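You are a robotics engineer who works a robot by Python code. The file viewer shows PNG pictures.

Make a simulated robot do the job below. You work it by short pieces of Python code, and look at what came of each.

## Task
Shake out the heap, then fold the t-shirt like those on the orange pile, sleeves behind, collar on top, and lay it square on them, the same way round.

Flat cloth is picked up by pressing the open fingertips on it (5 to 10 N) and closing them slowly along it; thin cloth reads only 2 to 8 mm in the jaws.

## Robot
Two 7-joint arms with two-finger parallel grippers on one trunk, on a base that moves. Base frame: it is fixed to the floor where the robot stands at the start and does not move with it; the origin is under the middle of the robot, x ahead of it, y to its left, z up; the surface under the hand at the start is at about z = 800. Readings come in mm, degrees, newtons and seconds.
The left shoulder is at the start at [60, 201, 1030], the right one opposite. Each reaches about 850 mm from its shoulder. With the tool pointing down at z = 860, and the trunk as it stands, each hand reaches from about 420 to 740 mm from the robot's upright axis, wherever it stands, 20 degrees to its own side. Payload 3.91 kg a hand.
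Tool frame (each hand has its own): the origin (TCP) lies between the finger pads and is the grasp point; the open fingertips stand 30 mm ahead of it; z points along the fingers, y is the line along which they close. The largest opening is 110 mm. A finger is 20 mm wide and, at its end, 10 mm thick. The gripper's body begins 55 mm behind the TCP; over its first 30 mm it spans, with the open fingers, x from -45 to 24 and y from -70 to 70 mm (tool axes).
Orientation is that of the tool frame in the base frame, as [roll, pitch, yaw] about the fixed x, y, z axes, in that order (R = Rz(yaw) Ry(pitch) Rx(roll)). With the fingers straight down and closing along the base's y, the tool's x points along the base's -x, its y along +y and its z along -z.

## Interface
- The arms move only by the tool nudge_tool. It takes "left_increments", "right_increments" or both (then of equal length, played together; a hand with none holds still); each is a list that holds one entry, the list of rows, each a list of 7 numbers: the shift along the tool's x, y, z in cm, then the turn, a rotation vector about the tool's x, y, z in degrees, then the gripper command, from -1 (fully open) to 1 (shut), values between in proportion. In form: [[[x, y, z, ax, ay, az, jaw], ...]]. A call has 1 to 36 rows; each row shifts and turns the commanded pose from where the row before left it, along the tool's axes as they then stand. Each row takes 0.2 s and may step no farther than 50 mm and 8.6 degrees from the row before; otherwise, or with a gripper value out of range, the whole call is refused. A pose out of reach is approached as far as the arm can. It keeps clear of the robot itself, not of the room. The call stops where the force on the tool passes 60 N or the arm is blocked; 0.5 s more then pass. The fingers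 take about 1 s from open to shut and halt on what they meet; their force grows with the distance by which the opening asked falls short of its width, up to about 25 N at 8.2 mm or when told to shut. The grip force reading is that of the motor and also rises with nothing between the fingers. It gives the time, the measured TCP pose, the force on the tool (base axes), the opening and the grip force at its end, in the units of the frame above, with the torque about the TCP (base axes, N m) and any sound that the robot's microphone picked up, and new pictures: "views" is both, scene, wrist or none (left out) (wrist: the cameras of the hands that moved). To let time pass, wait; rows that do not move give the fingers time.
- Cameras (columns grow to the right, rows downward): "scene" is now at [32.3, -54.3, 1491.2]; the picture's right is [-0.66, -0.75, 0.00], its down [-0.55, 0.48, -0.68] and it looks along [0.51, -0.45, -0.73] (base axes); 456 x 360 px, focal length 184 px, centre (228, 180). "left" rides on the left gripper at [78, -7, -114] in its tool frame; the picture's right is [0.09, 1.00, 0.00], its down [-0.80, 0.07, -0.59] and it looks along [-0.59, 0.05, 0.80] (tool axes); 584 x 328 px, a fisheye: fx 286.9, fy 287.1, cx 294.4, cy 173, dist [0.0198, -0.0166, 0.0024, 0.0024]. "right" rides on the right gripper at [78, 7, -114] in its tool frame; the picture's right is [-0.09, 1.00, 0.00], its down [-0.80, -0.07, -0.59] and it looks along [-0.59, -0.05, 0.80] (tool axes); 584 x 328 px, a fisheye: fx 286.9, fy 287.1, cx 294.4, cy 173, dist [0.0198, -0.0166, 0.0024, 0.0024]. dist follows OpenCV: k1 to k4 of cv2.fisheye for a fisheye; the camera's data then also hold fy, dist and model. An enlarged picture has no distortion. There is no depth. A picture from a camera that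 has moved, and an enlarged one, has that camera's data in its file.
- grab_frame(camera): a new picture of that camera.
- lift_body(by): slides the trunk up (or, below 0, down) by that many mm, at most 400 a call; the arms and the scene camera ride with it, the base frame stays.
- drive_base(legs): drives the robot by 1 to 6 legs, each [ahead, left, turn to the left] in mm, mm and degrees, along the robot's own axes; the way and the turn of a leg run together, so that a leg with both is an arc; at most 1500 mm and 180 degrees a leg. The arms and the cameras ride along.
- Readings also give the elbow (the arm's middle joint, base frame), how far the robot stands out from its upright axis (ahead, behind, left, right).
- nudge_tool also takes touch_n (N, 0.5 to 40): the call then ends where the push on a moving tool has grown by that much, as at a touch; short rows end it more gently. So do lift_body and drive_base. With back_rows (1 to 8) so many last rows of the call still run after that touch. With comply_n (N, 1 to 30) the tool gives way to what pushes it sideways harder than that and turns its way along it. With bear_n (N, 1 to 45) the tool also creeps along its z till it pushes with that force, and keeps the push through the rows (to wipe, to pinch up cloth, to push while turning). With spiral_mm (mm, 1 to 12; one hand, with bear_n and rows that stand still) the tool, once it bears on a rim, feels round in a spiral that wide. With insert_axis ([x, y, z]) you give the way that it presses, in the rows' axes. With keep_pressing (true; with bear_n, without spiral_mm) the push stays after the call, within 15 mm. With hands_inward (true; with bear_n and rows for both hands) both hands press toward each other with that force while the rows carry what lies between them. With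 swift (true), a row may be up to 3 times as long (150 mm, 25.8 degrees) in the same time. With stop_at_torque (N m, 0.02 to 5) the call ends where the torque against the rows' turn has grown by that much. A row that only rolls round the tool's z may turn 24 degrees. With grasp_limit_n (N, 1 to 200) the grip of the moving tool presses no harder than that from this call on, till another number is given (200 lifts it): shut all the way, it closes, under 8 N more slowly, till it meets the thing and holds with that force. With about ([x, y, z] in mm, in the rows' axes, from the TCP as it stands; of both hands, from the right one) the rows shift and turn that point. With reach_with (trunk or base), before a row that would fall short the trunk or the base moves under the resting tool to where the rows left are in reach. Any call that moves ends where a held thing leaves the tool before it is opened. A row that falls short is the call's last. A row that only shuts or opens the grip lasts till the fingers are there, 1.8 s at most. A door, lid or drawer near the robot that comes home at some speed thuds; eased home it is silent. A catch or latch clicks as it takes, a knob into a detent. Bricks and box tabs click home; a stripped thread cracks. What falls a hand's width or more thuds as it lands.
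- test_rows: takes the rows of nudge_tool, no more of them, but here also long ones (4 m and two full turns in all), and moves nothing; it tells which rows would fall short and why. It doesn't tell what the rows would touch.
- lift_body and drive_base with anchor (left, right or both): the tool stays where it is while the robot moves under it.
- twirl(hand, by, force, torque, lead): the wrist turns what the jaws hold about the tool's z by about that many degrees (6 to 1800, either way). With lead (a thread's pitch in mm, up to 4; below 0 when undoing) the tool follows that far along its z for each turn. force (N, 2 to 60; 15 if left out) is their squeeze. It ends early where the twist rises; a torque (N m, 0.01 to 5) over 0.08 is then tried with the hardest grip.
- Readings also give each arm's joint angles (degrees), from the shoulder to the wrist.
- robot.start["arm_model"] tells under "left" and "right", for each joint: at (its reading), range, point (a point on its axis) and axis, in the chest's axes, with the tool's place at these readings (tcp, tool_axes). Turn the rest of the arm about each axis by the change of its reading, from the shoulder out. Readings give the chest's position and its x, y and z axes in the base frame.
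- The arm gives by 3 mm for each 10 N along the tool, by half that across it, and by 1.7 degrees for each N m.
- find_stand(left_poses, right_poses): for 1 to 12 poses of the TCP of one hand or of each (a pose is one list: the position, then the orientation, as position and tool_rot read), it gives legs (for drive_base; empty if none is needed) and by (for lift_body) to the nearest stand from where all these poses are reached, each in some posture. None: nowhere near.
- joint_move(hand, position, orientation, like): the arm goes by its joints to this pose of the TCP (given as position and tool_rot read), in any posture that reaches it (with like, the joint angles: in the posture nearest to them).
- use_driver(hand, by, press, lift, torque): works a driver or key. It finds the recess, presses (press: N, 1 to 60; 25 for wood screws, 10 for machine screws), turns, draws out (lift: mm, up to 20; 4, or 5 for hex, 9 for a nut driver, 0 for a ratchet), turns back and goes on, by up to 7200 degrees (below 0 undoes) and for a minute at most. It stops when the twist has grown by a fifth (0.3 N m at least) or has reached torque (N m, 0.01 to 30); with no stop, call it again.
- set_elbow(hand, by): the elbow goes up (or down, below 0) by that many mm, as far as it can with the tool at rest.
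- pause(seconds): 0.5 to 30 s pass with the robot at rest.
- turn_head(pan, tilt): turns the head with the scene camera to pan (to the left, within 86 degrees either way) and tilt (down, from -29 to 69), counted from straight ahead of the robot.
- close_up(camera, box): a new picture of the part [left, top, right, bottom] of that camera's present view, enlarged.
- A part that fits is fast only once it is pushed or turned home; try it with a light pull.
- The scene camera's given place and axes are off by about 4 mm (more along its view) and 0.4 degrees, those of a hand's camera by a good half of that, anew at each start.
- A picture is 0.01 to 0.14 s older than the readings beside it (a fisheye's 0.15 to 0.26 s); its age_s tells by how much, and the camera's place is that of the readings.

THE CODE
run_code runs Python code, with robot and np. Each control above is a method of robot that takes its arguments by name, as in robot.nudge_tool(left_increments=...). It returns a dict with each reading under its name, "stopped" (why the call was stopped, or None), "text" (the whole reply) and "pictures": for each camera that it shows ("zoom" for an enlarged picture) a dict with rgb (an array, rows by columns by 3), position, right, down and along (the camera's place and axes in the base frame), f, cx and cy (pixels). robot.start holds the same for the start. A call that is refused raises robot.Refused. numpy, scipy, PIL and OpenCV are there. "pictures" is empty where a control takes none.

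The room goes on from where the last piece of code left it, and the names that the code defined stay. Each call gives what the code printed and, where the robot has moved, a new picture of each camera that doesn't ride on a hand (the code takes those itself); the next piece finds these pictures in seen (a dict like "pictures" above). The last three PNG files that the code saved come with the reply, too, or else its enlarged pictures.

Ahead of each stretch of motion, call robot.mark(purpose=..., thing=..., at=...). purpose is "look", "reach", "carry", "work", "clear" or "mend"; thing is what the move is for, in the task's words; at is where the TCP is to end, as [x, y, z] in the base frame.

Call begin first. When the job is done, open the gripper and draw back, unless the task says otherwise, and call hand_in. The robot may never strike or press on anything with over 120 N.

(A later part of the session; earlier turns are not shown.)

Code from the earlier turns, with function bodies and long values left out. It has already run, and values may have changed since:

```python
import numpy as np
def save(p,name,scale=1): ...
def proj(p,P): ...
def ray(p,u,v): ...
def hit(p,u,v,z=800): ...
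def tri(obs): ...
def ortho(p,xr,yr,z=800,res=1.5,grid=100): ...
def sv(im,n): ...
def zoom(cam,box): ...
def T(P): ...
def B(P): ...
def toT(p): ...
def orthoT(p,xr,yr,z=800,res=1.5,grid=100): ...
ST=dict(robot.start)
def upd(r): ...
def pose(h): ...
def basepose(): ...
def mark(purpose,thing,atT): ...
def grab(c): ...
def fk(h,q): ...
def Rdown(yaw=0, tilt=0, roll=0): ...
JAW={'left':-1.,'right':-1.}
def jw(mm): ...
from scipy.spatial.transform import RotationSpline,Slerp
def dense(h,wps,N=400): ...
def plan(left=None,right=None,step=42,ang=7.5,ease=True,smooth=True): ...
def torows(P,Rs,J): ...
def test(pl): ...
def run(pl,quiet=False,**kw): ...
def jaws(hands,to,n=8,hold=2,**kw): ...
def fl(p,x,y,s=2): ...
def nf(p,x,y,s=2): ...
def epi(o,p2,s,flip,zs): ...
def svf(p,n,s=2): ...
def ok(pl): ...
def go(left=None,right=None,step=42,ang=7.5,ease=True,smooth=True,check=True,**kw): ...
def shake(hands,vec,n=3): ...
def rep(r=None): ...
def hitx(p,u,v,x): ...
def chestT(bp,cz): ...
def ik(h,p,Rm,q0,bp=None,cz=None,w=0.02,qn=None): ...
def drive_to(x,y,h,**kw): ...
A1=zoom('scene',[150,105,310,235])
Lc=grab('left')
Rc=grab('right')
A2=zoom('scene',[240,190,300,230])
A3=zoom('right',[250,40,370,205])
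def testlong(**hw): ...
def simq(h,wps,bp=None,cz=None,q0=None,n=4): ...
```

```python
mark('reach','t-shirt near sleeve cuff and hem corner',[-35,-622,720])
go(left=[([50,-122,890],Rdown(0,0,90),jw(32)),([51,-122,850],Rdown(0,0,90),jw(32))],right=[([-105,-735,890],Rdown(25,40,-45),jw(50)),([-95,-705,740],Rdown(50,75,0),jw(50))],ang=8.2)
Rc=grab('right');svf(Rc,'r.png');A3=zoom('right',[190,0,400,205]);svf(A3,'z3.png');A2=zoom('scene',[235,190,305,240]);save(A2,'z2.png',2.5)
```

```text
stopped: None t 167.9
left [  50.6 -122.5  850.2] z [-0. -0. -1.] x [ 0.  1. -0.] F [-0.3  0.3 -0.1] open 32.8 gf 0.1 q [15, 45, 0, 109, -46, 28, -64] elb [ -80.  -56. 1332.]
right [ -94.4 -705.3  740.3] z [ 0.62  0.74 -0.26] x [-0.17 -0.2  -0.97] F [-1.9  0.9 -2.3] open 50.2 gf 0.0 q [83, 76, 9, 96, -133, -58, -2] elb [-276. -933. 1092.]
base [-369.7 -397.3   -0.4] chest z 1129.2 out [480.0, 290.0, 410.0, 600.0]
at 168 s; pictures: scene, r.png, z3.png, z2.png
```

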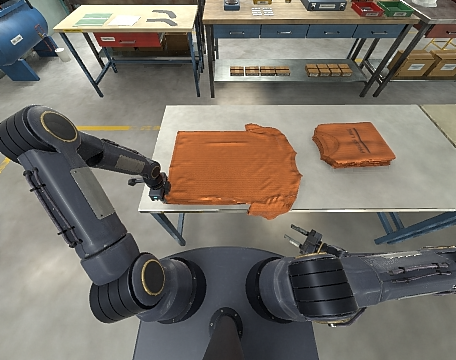

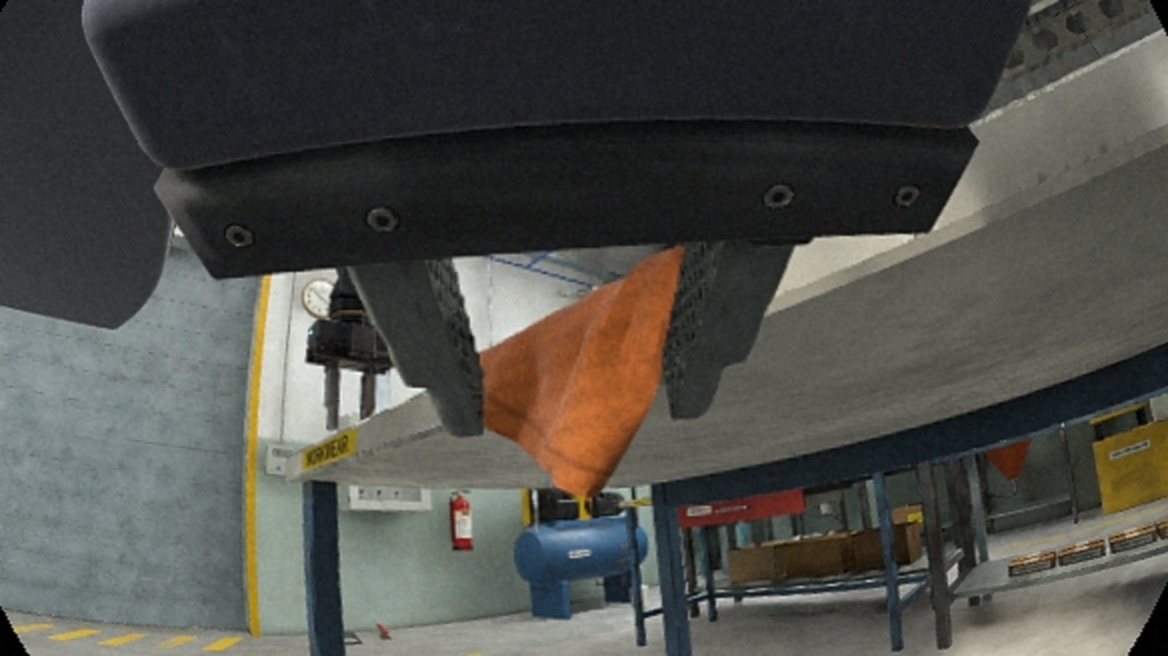

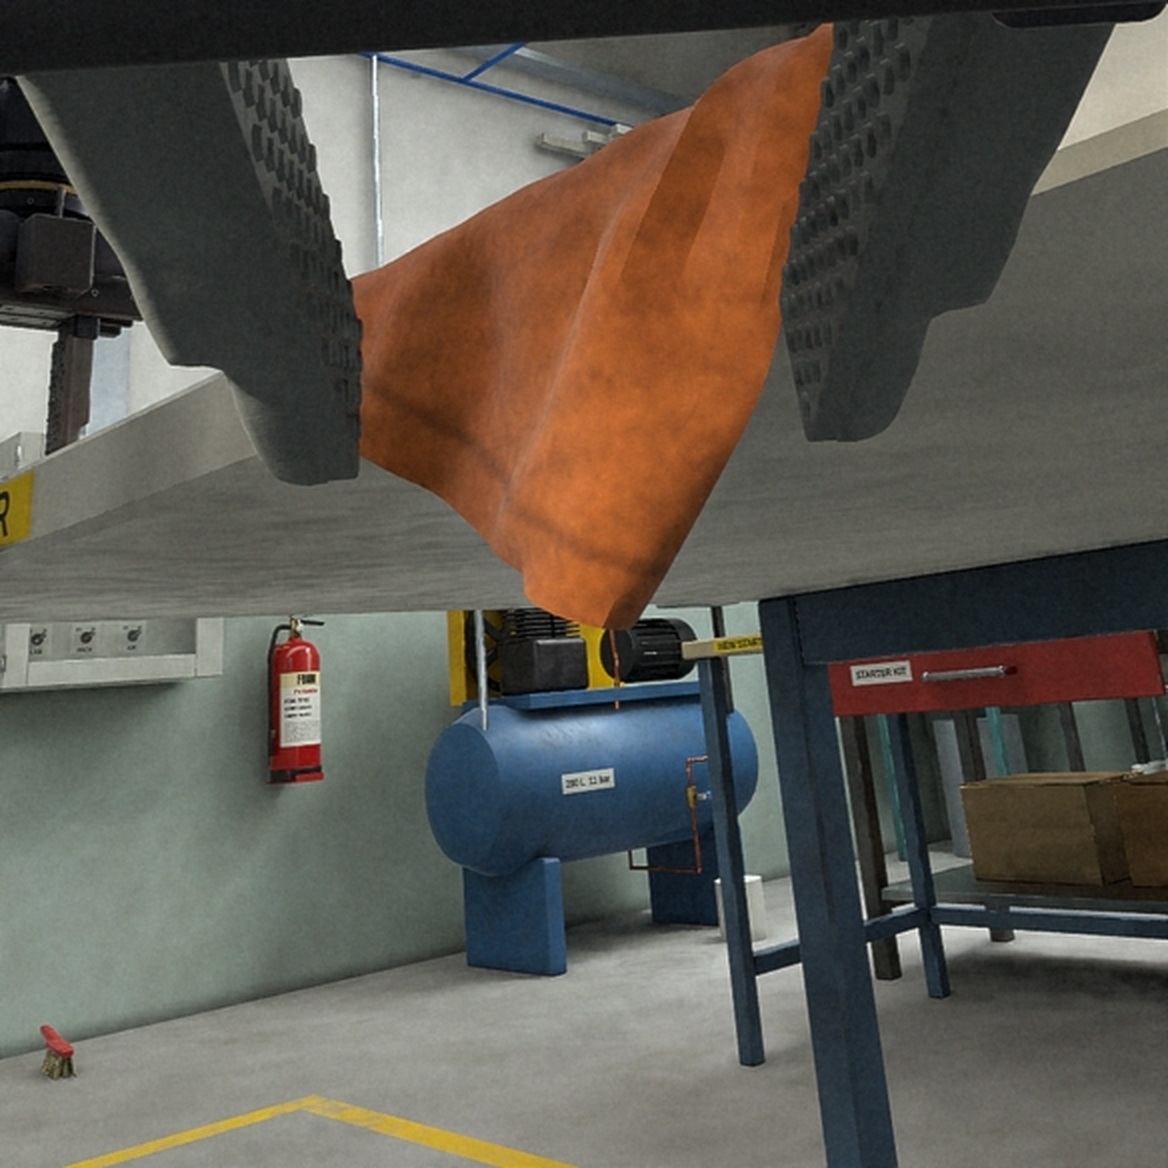

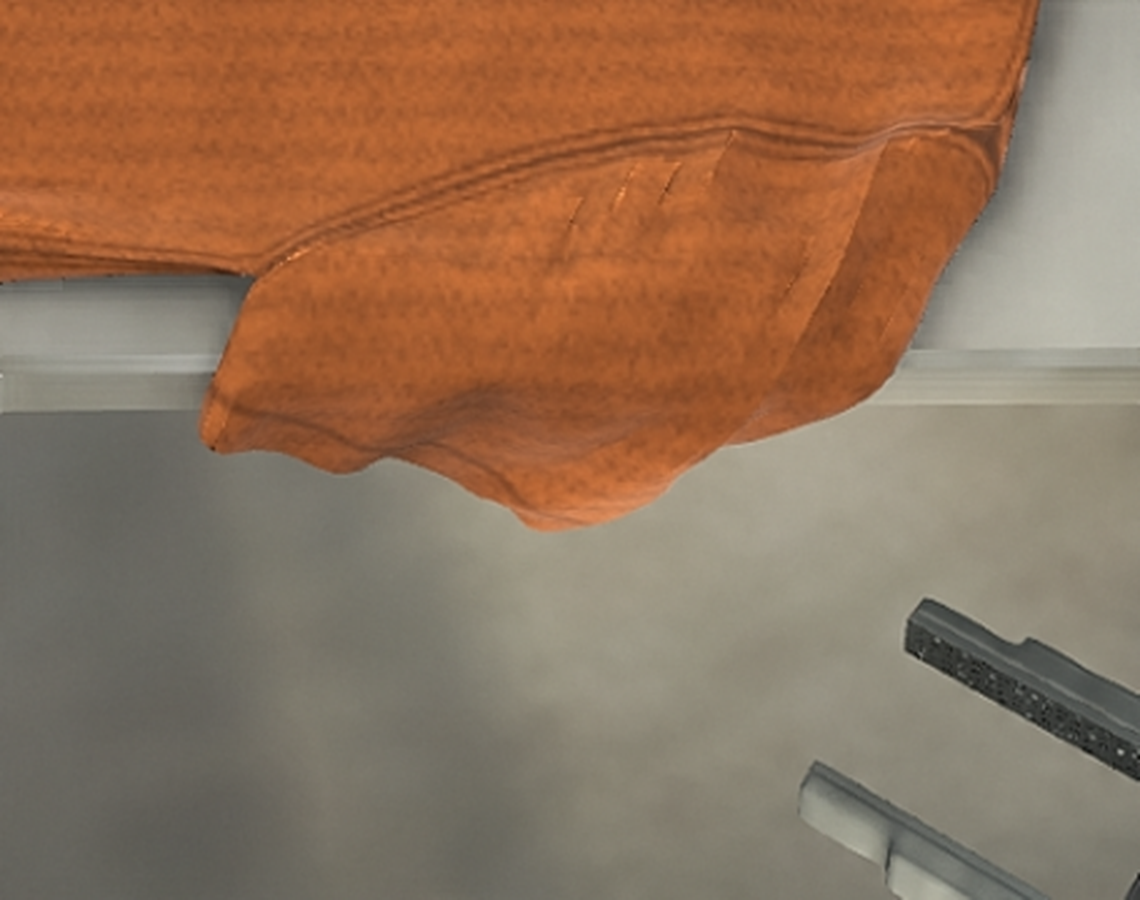

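```python
p,Rm=pose('right')
for dy in(-25,25):
    Xf=B(p+Rm@[-10,dy,30]);print(dy,T(Xf).round(),(proj(A2,Xf)*2.5).round(),((584-proj(A3,Xf))*2).round())
for nm,x,y in[('botL',525,590),('botR',628,625),('R hem',662,562),('R up',740,430),('L hem',503,500)]:
    print(nm);epi(fl(A3,x,y),A2,2.5,False,range(220,300,15))
```

```text
-25 [ -55. -697.  742.] [934. 607.] [778. 286.]
25 [ -93. -665.  742.] [845. 742.] [382. 315.]
botL
220 [ -45. -630.  713.] [672. 607.]
235 [ -36. -619.  714.] [629. 575.]
250 [ -26. -607.  715.] [587. 543.]
265 [ -17. -595.  716.] [545. 511.]
280 [  -8. -584.  717.] [503. 480.]
295 [   2. -572.  719.] [462. 449.]
botR
220 [ -33. -640.  706.] [694. 575.]
235 [ -23. -629.  707.] [654. 541.]
250 [ -13. -618.  707.] [613. 507.]
265 [  -2. -607.  708.] [573. 474.]
280 [   8. -596.  709.] [534. 442.]
295 [  18. -585.  710.] [495. 409.]
R hem
220 [ -29. -645.  715.] [715. 551.]
235 [ -18. -634.  716.] [676. 516.]
250 [  -8. -624.  718.] [636. 481.]
265 [   3. -613.  719.] [598. 446.]
280 [  13. -602.  720.] [559. 412.]
295 [  24. -592.  722.] [521. 377.]
R up
220 [ -21. -657.  734.] [769. 502.]
235 [ -10. -648.  737.] [732. 463.]
250 [   1. -638.  739.] [696. 424.]
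265 [  13. -628.  742.] [659. 386.]
280 [  24. -618.  745.] [623. 348.]
295 [  35. -609.  747.] [588. 310.]
L hem
220 [ -48. -630.  726.] [682. 602.]
235 [ -39. -618.  729.] [640. 569.]
250 [ -30. -606.  731.] [597. 536.]
265 [ -21. -595.  733.] [555. 503.]
280 [ -11. -583.  735.] [513. 471.]
295 [  -2. -572.  737.] [472. 439.]
at 168 s; pictures: none, as the robot has not moved
```

```python
Rr=Rdown(42,84,0);tips=np.array([-6,-604,722]);tp=tips-30*Rr[:,2]
go(right=[(tp-45*Rr[:,2],Rr,jw(48)),(tp,Rr)],step=26)
Rc=grab('right');svf(Rc,'r.png');A2=zoom('scene',[235,190,305,240]);save(A2,'z2.png',2)
Lc=grab('left');save(Lc,'l.png',2)
```

```text
stopped: None t 169.6
left [  50.9 -122.5  850.2] z [-0. -0. -1.] x [ 0.  1. -0.] F [-0.2  0.1 -0.1] open 32.8 gf 0.0 q [15, 45, 0, 109, -46, 28, -64] elb [ -79.  -56. 1332.]
right [ -28.  -624.7  724.8] z [ 0.74  0.66 -0.1 ] x [-0.08 -0.07 -0.99] F [-1.8  0.9 -2.4] open 47.1 gf 0.0 q [84, 92, 19, 96, -124, -51, -12] elb [-278. -910. 1003.]
base [-369.7 -397.3   -0.4] chest z 1130.1 out [480.0, 290.0, 410.0, 580.0]
at 170 s; pictures: scene, r.png, z2.png, l.png
```

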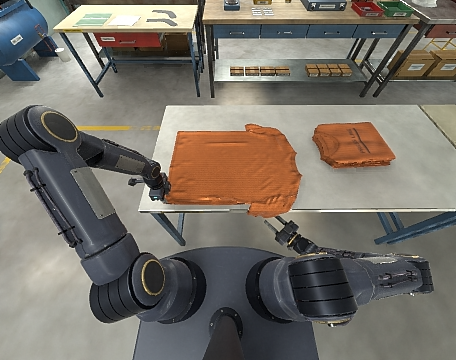

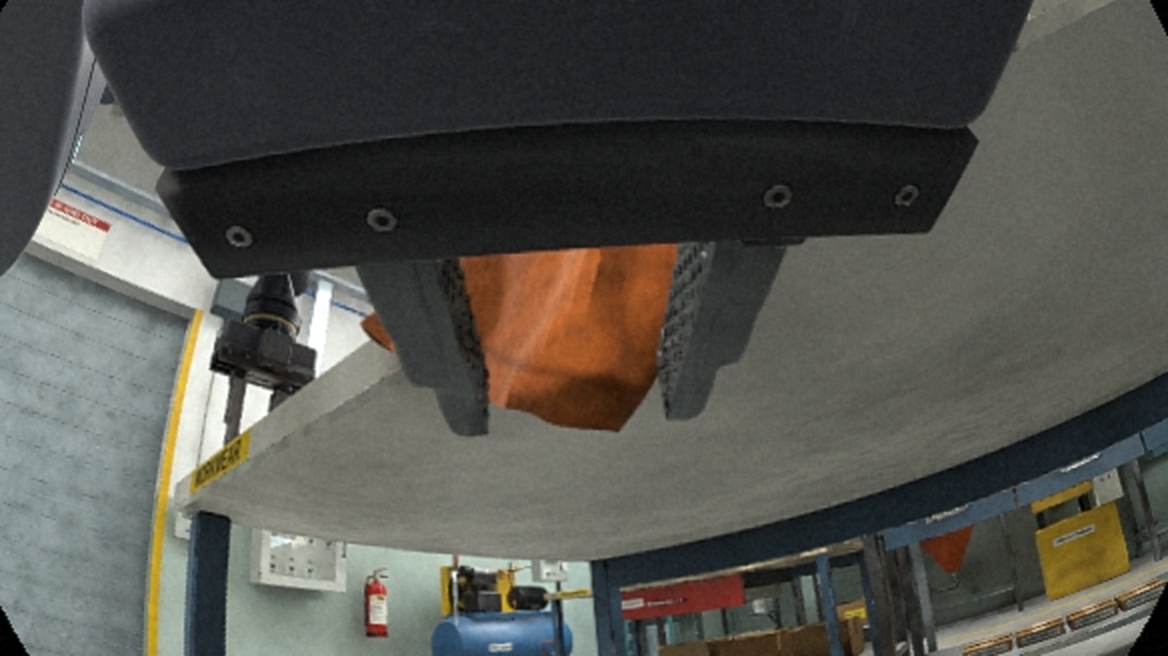

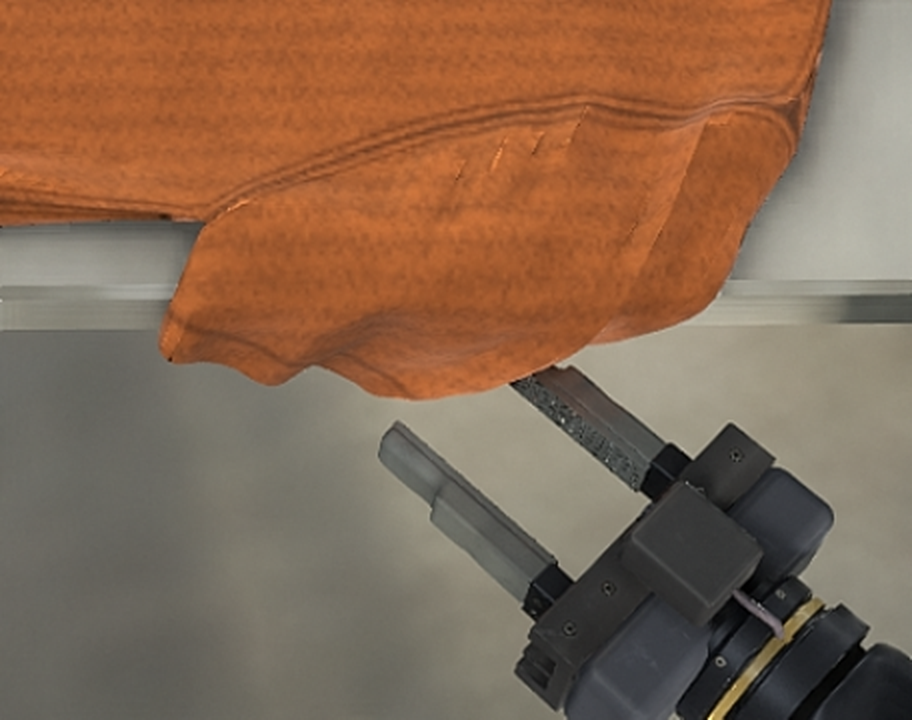

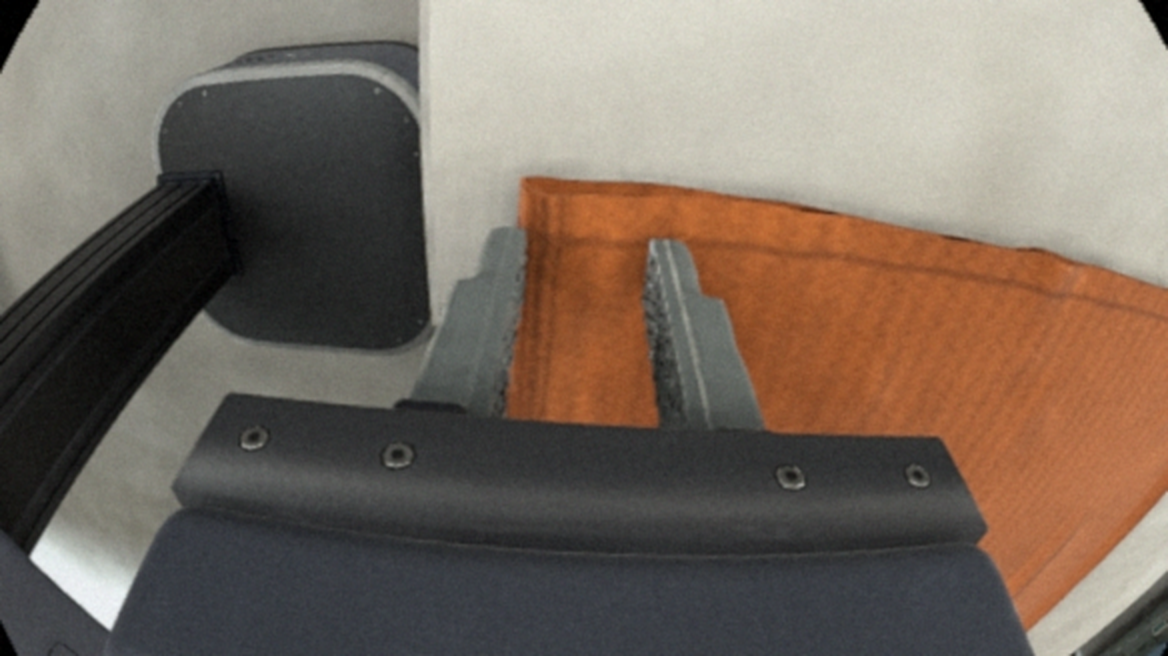

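```python
A3=zoom('right',[220,60,380,205]);svf(A3,'z3.png')
q=toT(Rc);p,Rm=pose('right')
for nm,x,y in[('bot',620,430),('left',495,405),('right',657,375)]:
    d=ray(q,584-x/2,328-y/2)
    print(nm,[( (q['position']+d*t).round().tolist(),(Rm.T@(q['position']+d*t-p)).round().tolist()) for t in(150,165,180,195)])
print(T(hit(Lc,523/2,178/2,804)),T(hit(Lc,510/2,410/2,804)),T(hit(Lc,800/2,207/2,804)),T(hit(Lc,428/2,100/2,801)))
```

```text
bot [([-7.0, -618.0, 706.0], [17.0, -9.0, 22.0]), ([5.0, -610.0, 711.0], [11.0, -11.0, 36.0]), ([17.0, -602.0, 715.0], [5.0, -13.0, 49.0]), ([28.0, -594.0, 720.0], [-2.0, -14.0, 63.0])]
left [([-30.0, -596.0, 714.0], [9.0, 22.0, 18.0]), ([-21.0, -586.0, 720.0], [2.0, 24.0, 31.0]), ([-11.0, -576.0, 725.0], [-5.0, 26.0, 45.0]), ([-2.0, -565.0, 731.0], [-12.0, 27.0, 58.0])]
right [([-4.0, -630.0, 718.0], [5.0, -20.0, 15.0]), ([8.0, -623.0, 724.0], [-2.0, -23.0, 27.0]), ([20.0, -616.0, 730.0], [-9.0, -25.0, 40.0]), ([31.0, -609.0, 735.0], [-16.0, -28.0, 53.0])]
[  30.06333791 -103.42787714  804.        ] [  26.9619985  -195.95362707  804.        ] [ 115.36240683 -103.60065299  804.        ] [  1.15492216 -81.40174326 801.        ]
at 170 s; pictures: z3.png
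```

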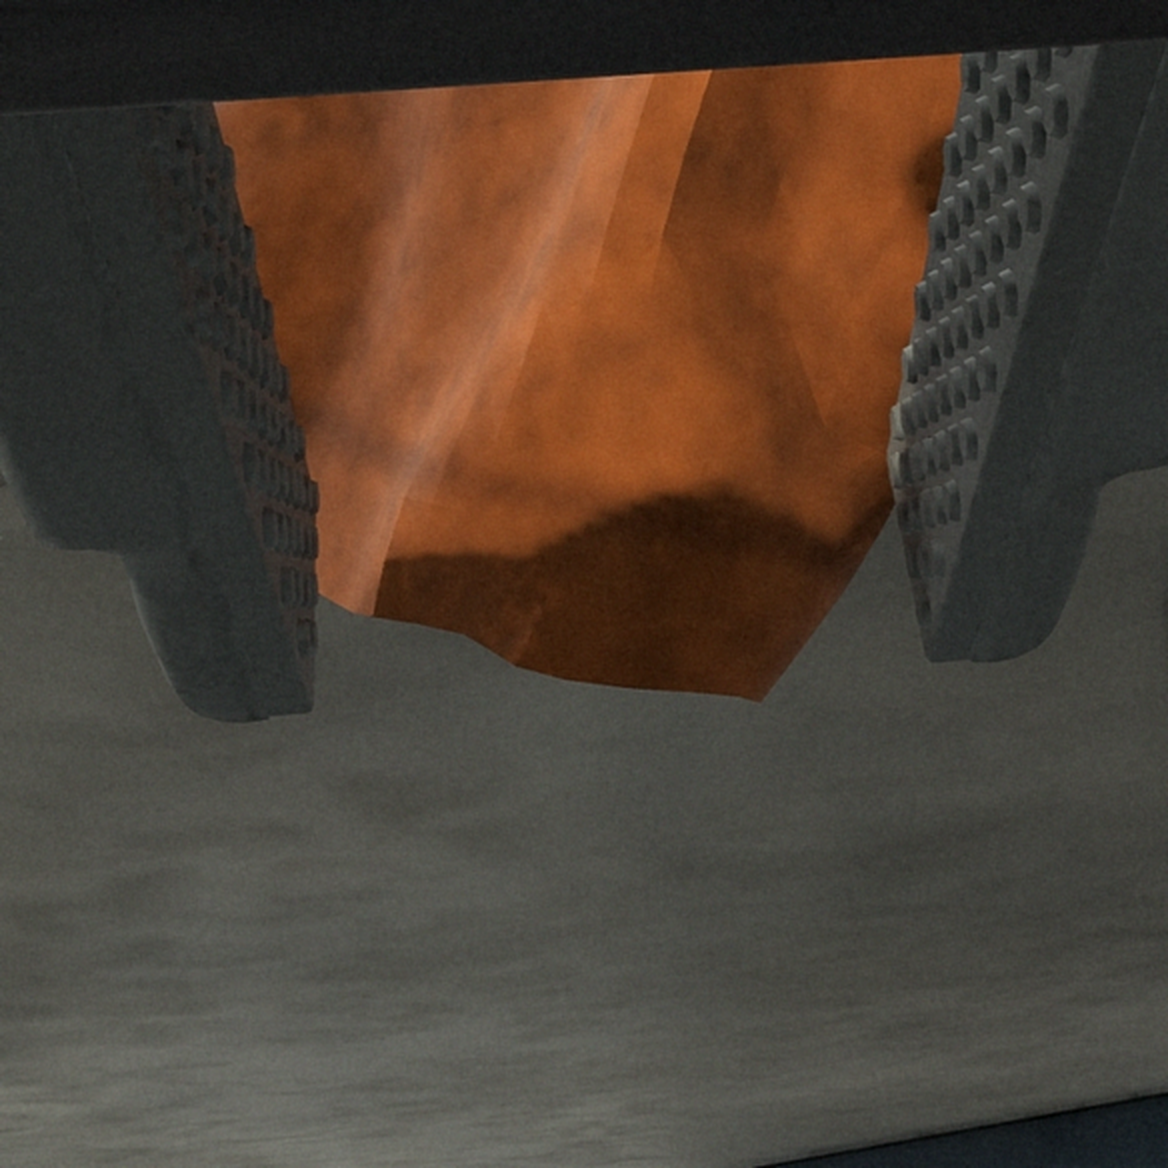

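```python
mark('mend','t-shirt near sleeve cuff',[-30,-626,720])
p,Rm=pose('right')
go(right=[(p-14*Rm[:,2]+[0,0,-4],Rr,jw(84))],step=5,ease=False)
robot.pause(seconds=0.6)
Rc=grab('right');svf(Rc,'r.png');A2=zoom('scene',[235,190,305,240]);save(A2,'z2.png',2)
```

```text
stopped: None t 170.6
left [  50.9 -122.5  850.3] z [-0. -0. -1.] x [ 0.  1. -0.] F [-0.2  0.2 -0.1] open 32.8 gf 0.0 q [15, 45, 0, 109, -46, 28, -64] elb [ -79.  -56. 1332.]
right [ -38.5 -634.5  722.1] z [ 0.74  0.67 -0.11] x [-0.08 -0.07 -0.99] F [-1.7  1.  -2.1] open 84.0 gf 0.0 q [84, 91, 17, 95, -125, -53, -10] elb [-280. -912. 1008.]
base [-369.7 -397.3   -0.4] chest z 1130.1 out [480.0, 290.0, 410.0, 580.0]
at 172 s; pictures: scene, r.png, z2.png
```

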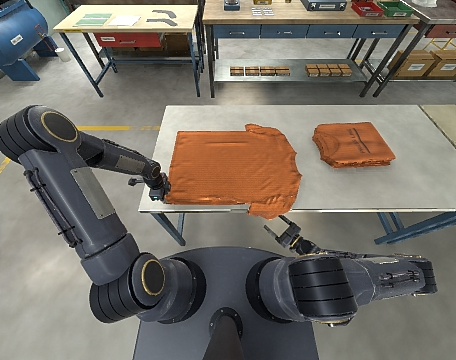

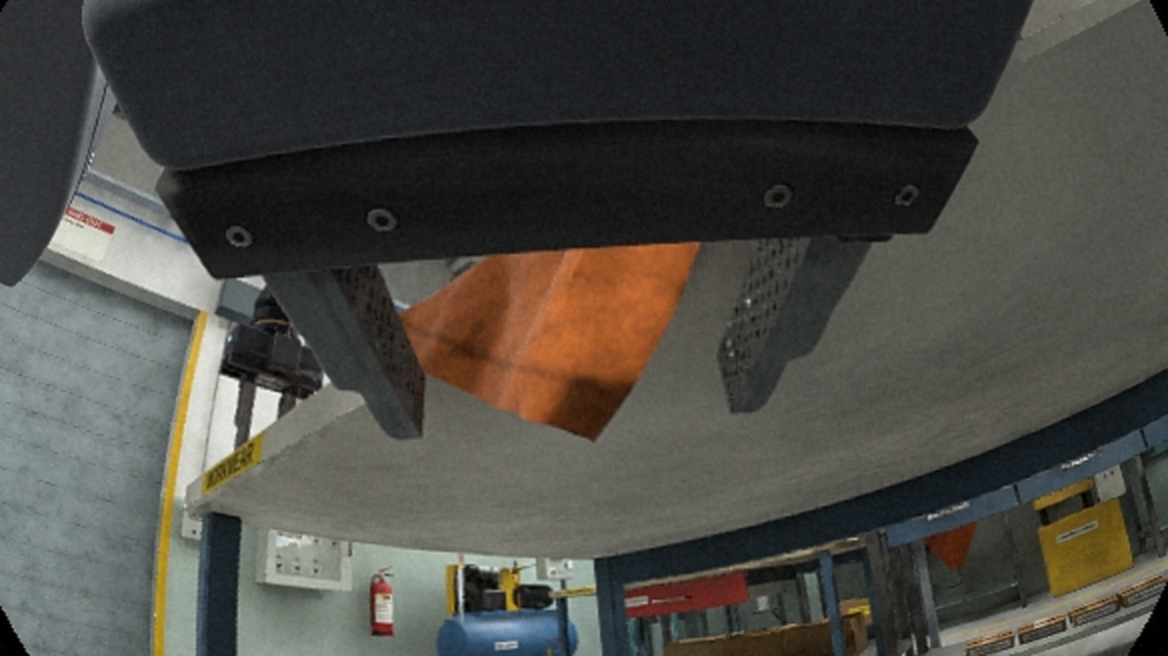

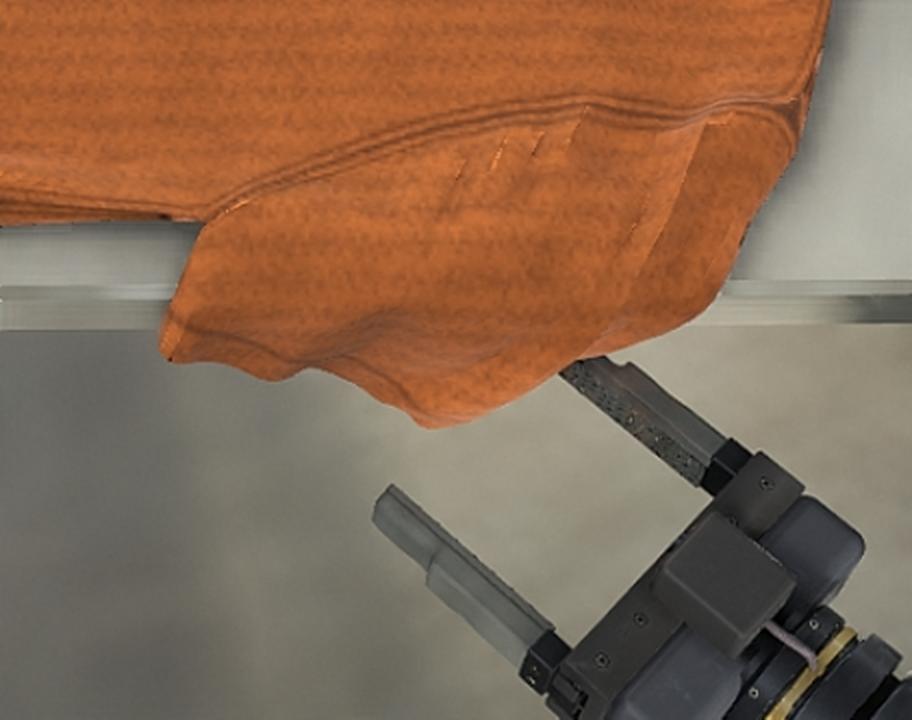

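```python
q=toT(Rc);p,Rm=pose('right')
for nm,x,y in[('bot',597,440),('left',515,412),('right hem',632,392),('right up',675,310),('left hem',500,365)]:
    d=ray(q,584-x/2,328-y/2)
    print(nm,[( (q['position']+d*t).round().tolist(),(Rm.T@(q['position']+d*t-p)).round().tolist()) for t in(150,160,170,180)])
```

```text
bot [([-20.0, -622.0, 702.0], [18.0, -3.0, 24.0]), ([-13.0, -616.0, 705.0], [14.0, -4.0, 33.0]), ([-5.0, -610.0, 707.0], [10.0, -4.0, 42.0]), ([2.0, -604.0, 710.0], [6.0, -5.0, 51.0])]
left [([-36.0, -609.0, 710.0], [10.0, 18.0, 20.0]), ([-30.0, -602.0, 713.0], [6.0, 18.0, 29.0]), ([-23.0, -595.0, 717.0], [1.0, 19.0, 38.0]), ([-17.0, -588.0, 720.0], [-3.0, 20.0, 47.0])]
right hem [([-17.0, -633.0, 712.0], [8.0, -13.0, 18.0]), ([-9.0, -628.0, 716.0], [3.0, -14.0, 27.0]), ([-2.0, -622.0, 720.0], [-1.0, -16.0, 35.0]), ([6.0, -617.0, 723.0], [-6.0, -17.0, 44.0])]
right up [([-17.0, -649.0, 730.0], [-8.0, -26.0, 5.0]), ([-9.0, -645.0, 734.0], [-14.0, -28.0, 13.0]), ([-1.0, -641.0, 739.0], [-20.0, -30.0, 21.0]), ([7.0, -637.0, 744.0], [-25.0, -32.0, 29.0])]
left hem [([-42.0, -610.0, 721.0], [-1.0, 21.0, 14.0]), ([-36.0, -603.0, 726.0], [-6.0, 22.0, 22.0]), ([-30.0, -596.0, 730.0], [-11.0, 22.0, 31.0]), ([-24.0, -590.0, 734.0], [-16.0, 23.0, 39.0])]
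at 172 s; pictures: none, as the robot has not moved
```

```python
Rr=Rdown(55,90,0)
go(right=[([-21,-619,719.5],Rr,jw(72))],step=12,ang=5)
Rc=grab('right');svf(Rc,'r0.png',1.5)
```

```text
stopped: None t 173.4
left [  50.9 -122.5  850.2] z [-0. -0. -1.] x [ 0.  1. -0.] F [-0.2  0.3 -0.3] open 32.8 gf 0.0 q [15, 45, 0, 109, -46, 28, -64] elb [ -79.  -56. 1332.]
right [ -21.  -618.7  719.5] z [0.58 0.82 0.  ] x [ 0.  0. -1.] F [-2.2  1.2 -2.5] open 72.0 gf 0.1 q [74, 93, 15, 84, -133, -64, 0] elb [-220. -897. 1001.]
base [-369.7 -397.3   -0.4] chest z 1130.1 out [480.0, 290.0, 410.0, 570.0]
at 173 s; pictures: scene, r0.png
```

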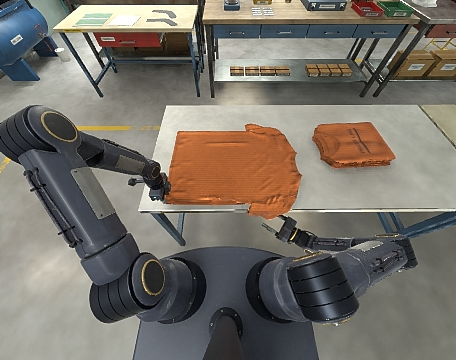

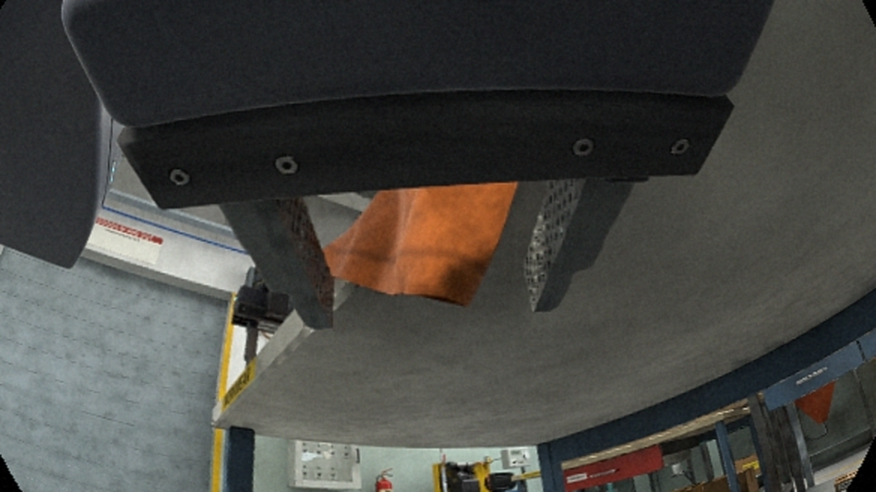

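```python
q=toT(Rc);p,Rm=pose('right');d=ray(q,584-467/1.5,328-305/1.5);X=q['position']+d*(707-q['position'][2])/d[2];loc=Rm.T@(X-p);print(X.round(),loc.round())
if loc[2]<20:
    mark('reach','t-shirt near sleeve cuff and hem corner',[52,-120,833])
    jaws(['right'],1,n=5,hold=2)
    Rc=grab('right');svf(Rc,'r0.png',1.5)
    go(left=[([52,-120,838],Rdown(0,0,90))],quiet=True)
    j=JAW['left']
    r=upd(robot.nudge_tool(left_increments=[[[0,0,0,0,0,0,j]]*5],bear_n=6));rep(r)
    Lc=grab('left');save(Lc,'l.png',1.5)
```

```text
[  -3. -610.  707.] [ 13. -10.  17.]
stopped: None t 176.5
left [  50.9 -122.5  850.2] z [-0. -0. -1.] x [ 0.  1. -0.] F [-0.2  0.4 -0.1] open 32.8 gf 0.0 q [15, 45, 0, 109, -46, 28, -64] elb [ -79.  -56. 1332.]
right [ -21.1 -618.2  719.6] z [ 0.58  0.82 -0.  ] x [-0. -0. -1.] F [-2.2  1.2 -2.8] open 2.6 gf 25.0 q [74, 93, 14, 84, -132, -64, 0] elb [-220. -896. 1001.]
base [-369.7 -397.3   -0.4] chest z 1130.1 out [480.0, 290.0, 410.0, 570.0]
stopped: None t 178.3
left [  52.4 -119.9  832.5] z [ 0.01  0.   -1.  ] x [-0.01  1.    0.  ] F [-1.   0.8  6.1] open 32.8 gf 0.1 q [15, 48, -2, 108, -47, 25, -62] elb [ -68.  -58. 1320.]
right [ -21.2 -618.3  719.6] z [ 0.58  0.82 -0.  ] x [-0.  0. -1.] F [-2.2  1.3 -2.7] open 2.6 gf 25.0 q [74, 93, 14, 84, -132, -64, 0] elb [-220. -896. 1001.]
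base [-369.7 -397.3   -0.4] chest z 1130.2 out [480.0, 290.0, 410.0, 570.0]
at 178 s; pictures: scene, r0.png, l.png
```

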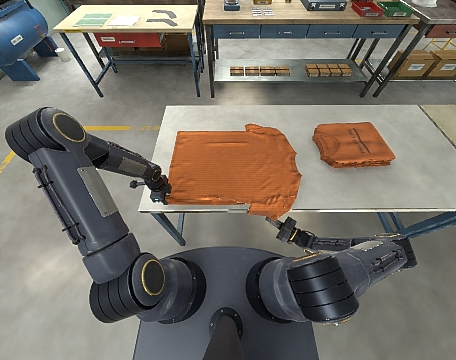

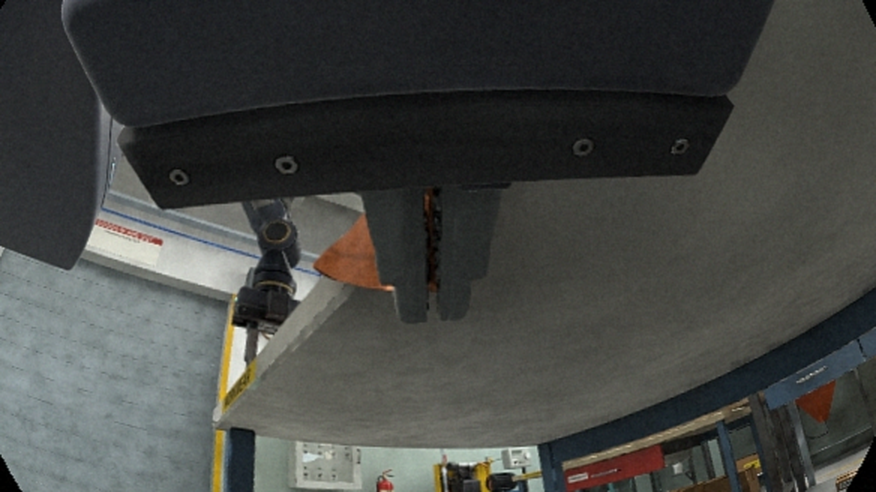

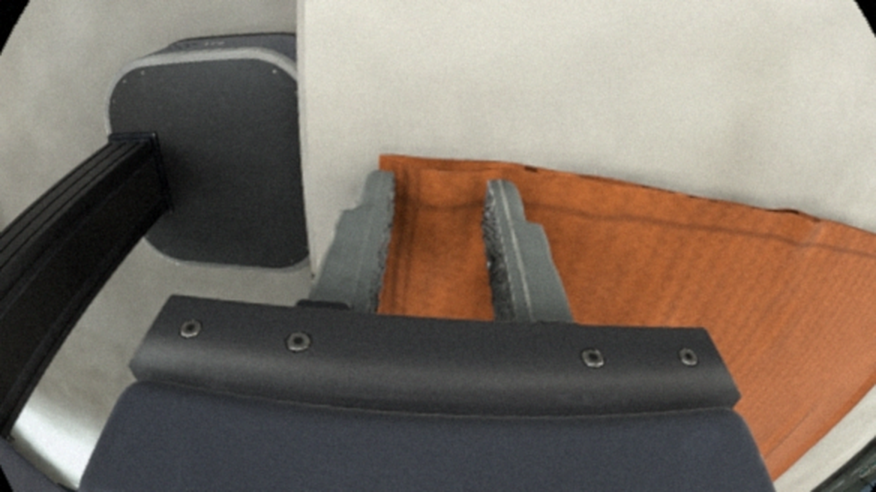

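```python
def pinch(spec,bear=6,stepmm=5.5):
    # spec: hand -> direction (table axes) of the finger that stays put, or None
    ops={h:(1-JAW[h])*55 for h in spec};n=int(np.ceil((max(ops.values())-13)/stepmm));kw={}
    for h,dv in spec.items():
        p,Rm=pose(h);o=list(np.linspace(ops[h],13,n+1))+[0]
        sg=0 if dv is None else np.sign(Rm[:,1]@np.array(dv,float))
        rows=[]
        for a,b in zip(o[:-1],o[1:]):
            rows.append([0,float(sg*(a-max(b,5))/20),0,0,0,0,float(jw(b))])
        rows+=[[0,0,0,0,0,0,1.]]*3
        kw[h+'_increments']=[rows];JAW[h]=1.
    r=upd(robot.nudge_tool(bear_n=bear,**kw));rep(r);return r
pinch({'left':[1,0,0]})
Lc=grab('left');save(Lc,'l.png',1.5);A3=zoom('left',[240,80,350,190]);save(A3,'z3.png',1.5)
```

```text
stopped: None t 180.3
left [  65.8 -120.5  832.7] z [-0.    0.01 -1.  ] x [-0.01  1.    0.01] F [-1.4  0.6  5.4] open 3.1 gf 3.0 q [15, 49, 0, 105, -46, 28, -63] elb [ -65.  -58. 1315.]
right [ -21.1 -618.3  719.5] z [0.58 0.82 0.  ] x [ 0. -0. -1.] F [-2.2  1.2 -2.8] open 2.6 gf 25.0 q [74, 93, 14, 84, -132, -64, 0] elb [-220. -896. 1001.]
base [-369.7 -397.3   -0.4] chest z 1130.0 out [490.0, 290.0, 410.0, 570.0]
at 180 s; pictures: scene, l.png, z3.png
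```

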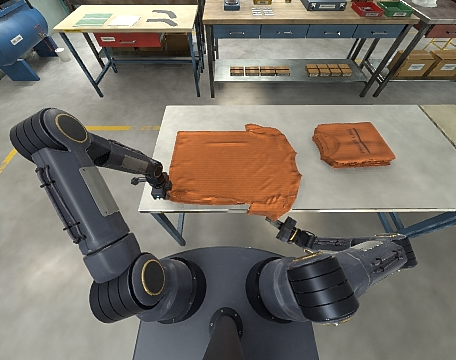

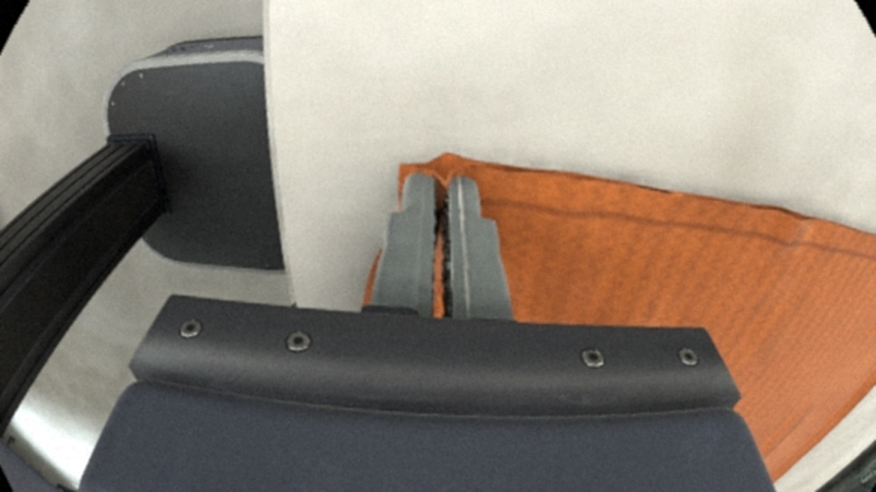

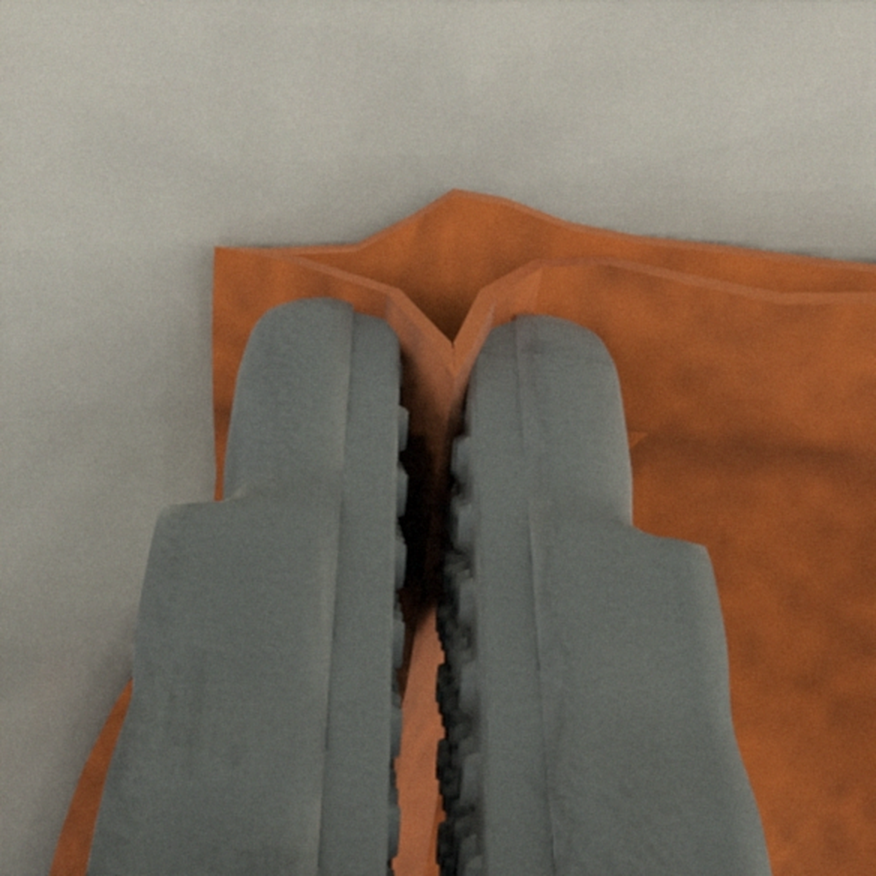

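```python
mark('work','fold the near side and sleeve over',[308,-632,845])
pl=plan(left=[([66,-120,836],Rdown(0,0,90)),([68,-120,845],Rdown(0,0,90)),([85,-120,868],Rdown(0,-5,90)),([125,-120,880],Rdown(0,-12,90)),([166,-120,868],Rdown(0,-20,90)),([186,-120,843],Rdown(0,-25,90))],
        right=[([-65,-635,745],Rdown(58,85,10)),([-85,-645,820],Rdown(62,75,55)),([-30,-645,930],Rdown(65,62,110)),([110,-640,985],Rdown(65,50,160)),([250,-635,925],Rdown(65,42,195)),([303,-632,848],Rdown(65,35,212))],step=32,ang=8)
print(len(pl['left'][0]))
if ok(pl):
    r=run(pl)
    A1=zoom('scene',[150,105,310,235]);save(A1,'z1.png',2.5)
    Lc=grab('left');Rc=grab('right');sv(np.vstack([Lc['rgb'],Rc['rgb']]),'lr.png')
```

```text
31
NOT OK right hand would fall short: row 21, 22, 23, 24, 25, 26, 27, 28, 29, 30 (row 21: joint 7 at its end (1 is at the shoulder); short by 24.0 mm and 7.0 degrees; another posture of the arm reaches the last pose; with reach_with the robot looks for a place from which the rows are in reach)
at 180 s; pictures: scene
```

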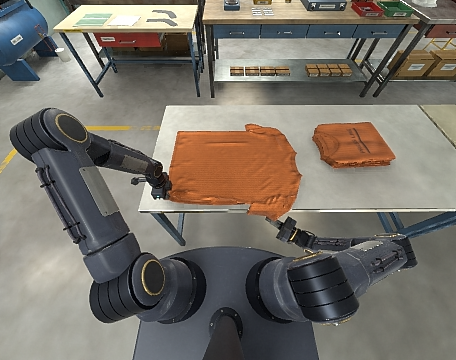

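```python
LW=[([66,-120,836],Rdown(0,0,90)),([68,-120,845],Rdown(0,0,90)),([85,-120,868],Rdown(0,-5,90)),([125,-120,880],Rdown(0,-12,90)),([166,-120,868],Rdown(0,-20,90)),([186,-120,843],Rdown(0,-25,90))]
def tipsTCP(t,Rm): return (np.array(t,float)-30*Rm[:,2],Rm)
def RW(o3,o4,o5,o6):
    return [([-65,-635,745],Rdown(58,85,10)),([-85,-645,820],Rdown(60,72,50)),tipsTCP([-19,-621,916],Rdown(*o3)),tipsTCP([120,-619,962],Rdown(*o4)),tipsTCP([255,-617,900],Rdown(*o5)),tipsTCP([311,-616,822],Rdown(*o6))]
def okq(pl):
    t=robot.test_rows(**{h+'_increments':[torows(*v)[:36]] for h,v in pl.items()})['text'];return 'every row is in reach' in t,t[:160]
V=[((55,50,95),(45,35,130),(45,28,165),(45,25,185)),((50,45,90),(35,35,120),(30,30,150),(30,25,170)),((62,55,100),(62,45,135),(62,38,160),(62,35,175)),((62,55,100),(62,45,125),(62,38,145),(62,35,160)),((45,55,90),(30,50,120),(25,40,150),(25,30,170)),((65,62,100),(65,60,130),(65,45,170),(65,35,200))]
for v in V:
    pl=plan(left=LW,right=RW(*v),step=32,ang=8);print(v,len(pl['left'][0]),okq(pl))
```

```text
((55, 50, 95), (45, 35, 130), (45, 28, 165), (45, 25, 185)) 29 (False, 'right hand would fall short: row 20, 21, 22, 23, 24, 25, 26, 27, 28 (row 20: joint 7 at its end (1 is at the shoulder); short by 26.0 mm and 7.0 degrees; anothe')
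((50, 45, 90), (35, 35, 120), (30, 30, 150), (30, 25, 170)) 29 (False, 'right hand would fall short: row 20, 21, 22, 23, 24, 25, 26, 27, 28 (row 20: joint 7 at its end (1 is at the shoulder); short by 16.0 mm and 4.0 degrees; anothe')
((62, 55, 100), (62, 45, 135), (62, 38, 160), (62, 35, 175)) 29 (False, 'right hand would fall short: row 20, 21, 22, 23, 24, 25, 26, 27, 28 (row 20: joint 7 at its end (1 is at the shoulder); short by 9.0 mm and 2.0 degrees; another')
((62, 55, 100), (62, 45, 125), (62, 38, 145), (62, 35, 160)) 28 (False, 'right hand would fall short: row 21, 22, 23, 24, 25, 26, 27 (row 21: joint 7 at its end (1 is at the shoulder); short by 31.0 mm and 4.0 degrees; another postur')
((45, 55, 90), (30, 50, 120), (25, 40, 150), (25, 30, 170)) 29 (True, 'every row is in reach')
((65, 62, 100), (65, 60, 130), (65, 45, 170), (65, 35, 200)) 30 (False, 'right hand would fall short: row 21, 22, 23, 24, 25, 26, 27, 28, 29 (row 21: joint 7 at its end (1 is at the shoulder); short by 20.0 mm and 6.0 degrees; anothe')
at 180 s; pictures: scene
```

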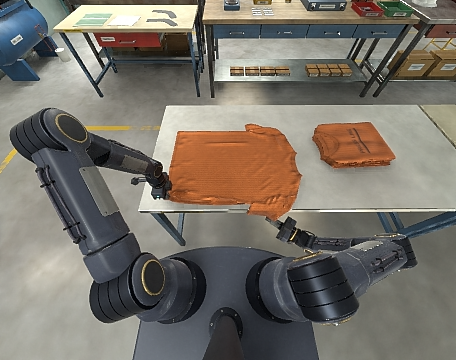

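```python
for v in [((45,55,90),(30,50,120),(35,40,170),(45,30,205)),((45,55,90),(30,50,120),(28,40,160),(32,30,190)),((45,55,90),(30,50,120),(25,40,150),(25,30,170))]:
    pl=plan(left=LW,right=RW(*v),step=32,ang=8);o=okq(pl);print(v,len(pl['left'][0]),o)
    if o[0]: break
r=run(pl)
A1=zoom('scene',[150,105,310,235]);save(A1,'z1.png',2.5)
Lc=grab('left');Rc=grab('right');sv(np.vstack([Lc['rgb'],Rc['rgb']]),'lr.png')
sv(orthoT(A1,(-100,650),(-850,-50),z=808,res=0.8,grid=50),'o1.png')
```

```text
((45, 55, 90), (30, 50, 120), (35, 40, 170), (45, 30, 205)) 31 (True, 'every row is in reach')
stopped: None t 186.9
left [ 185.7 -119.4  841.4] z [-0.42 -0.   -0.91] x [ 0.  1. -0.] F [-0.5  0.5  0.1] open 2.3 gf 24.7 q [14, 74, 9, 48, -31, 83, -85] elb [   3.  -89. 1193.]
right [ 300.8 -625.3  848.2] z [ 0.35  0.35 -0.87] x [0.85 0.26 0.45] F [-0.8  0.5 -1. ] open 2.6 gf 25.2 q [28, 70, 30, 62, -34, 35, 160] elb [ -31. -777. 1186.]
base [-369.7 -397.3   -0.4] chest z 1130.3 out [720.0, 290.0, 380.0, 460.0]
at 187 s; pictures: scene, z1.png, lr.png, o1.png
```

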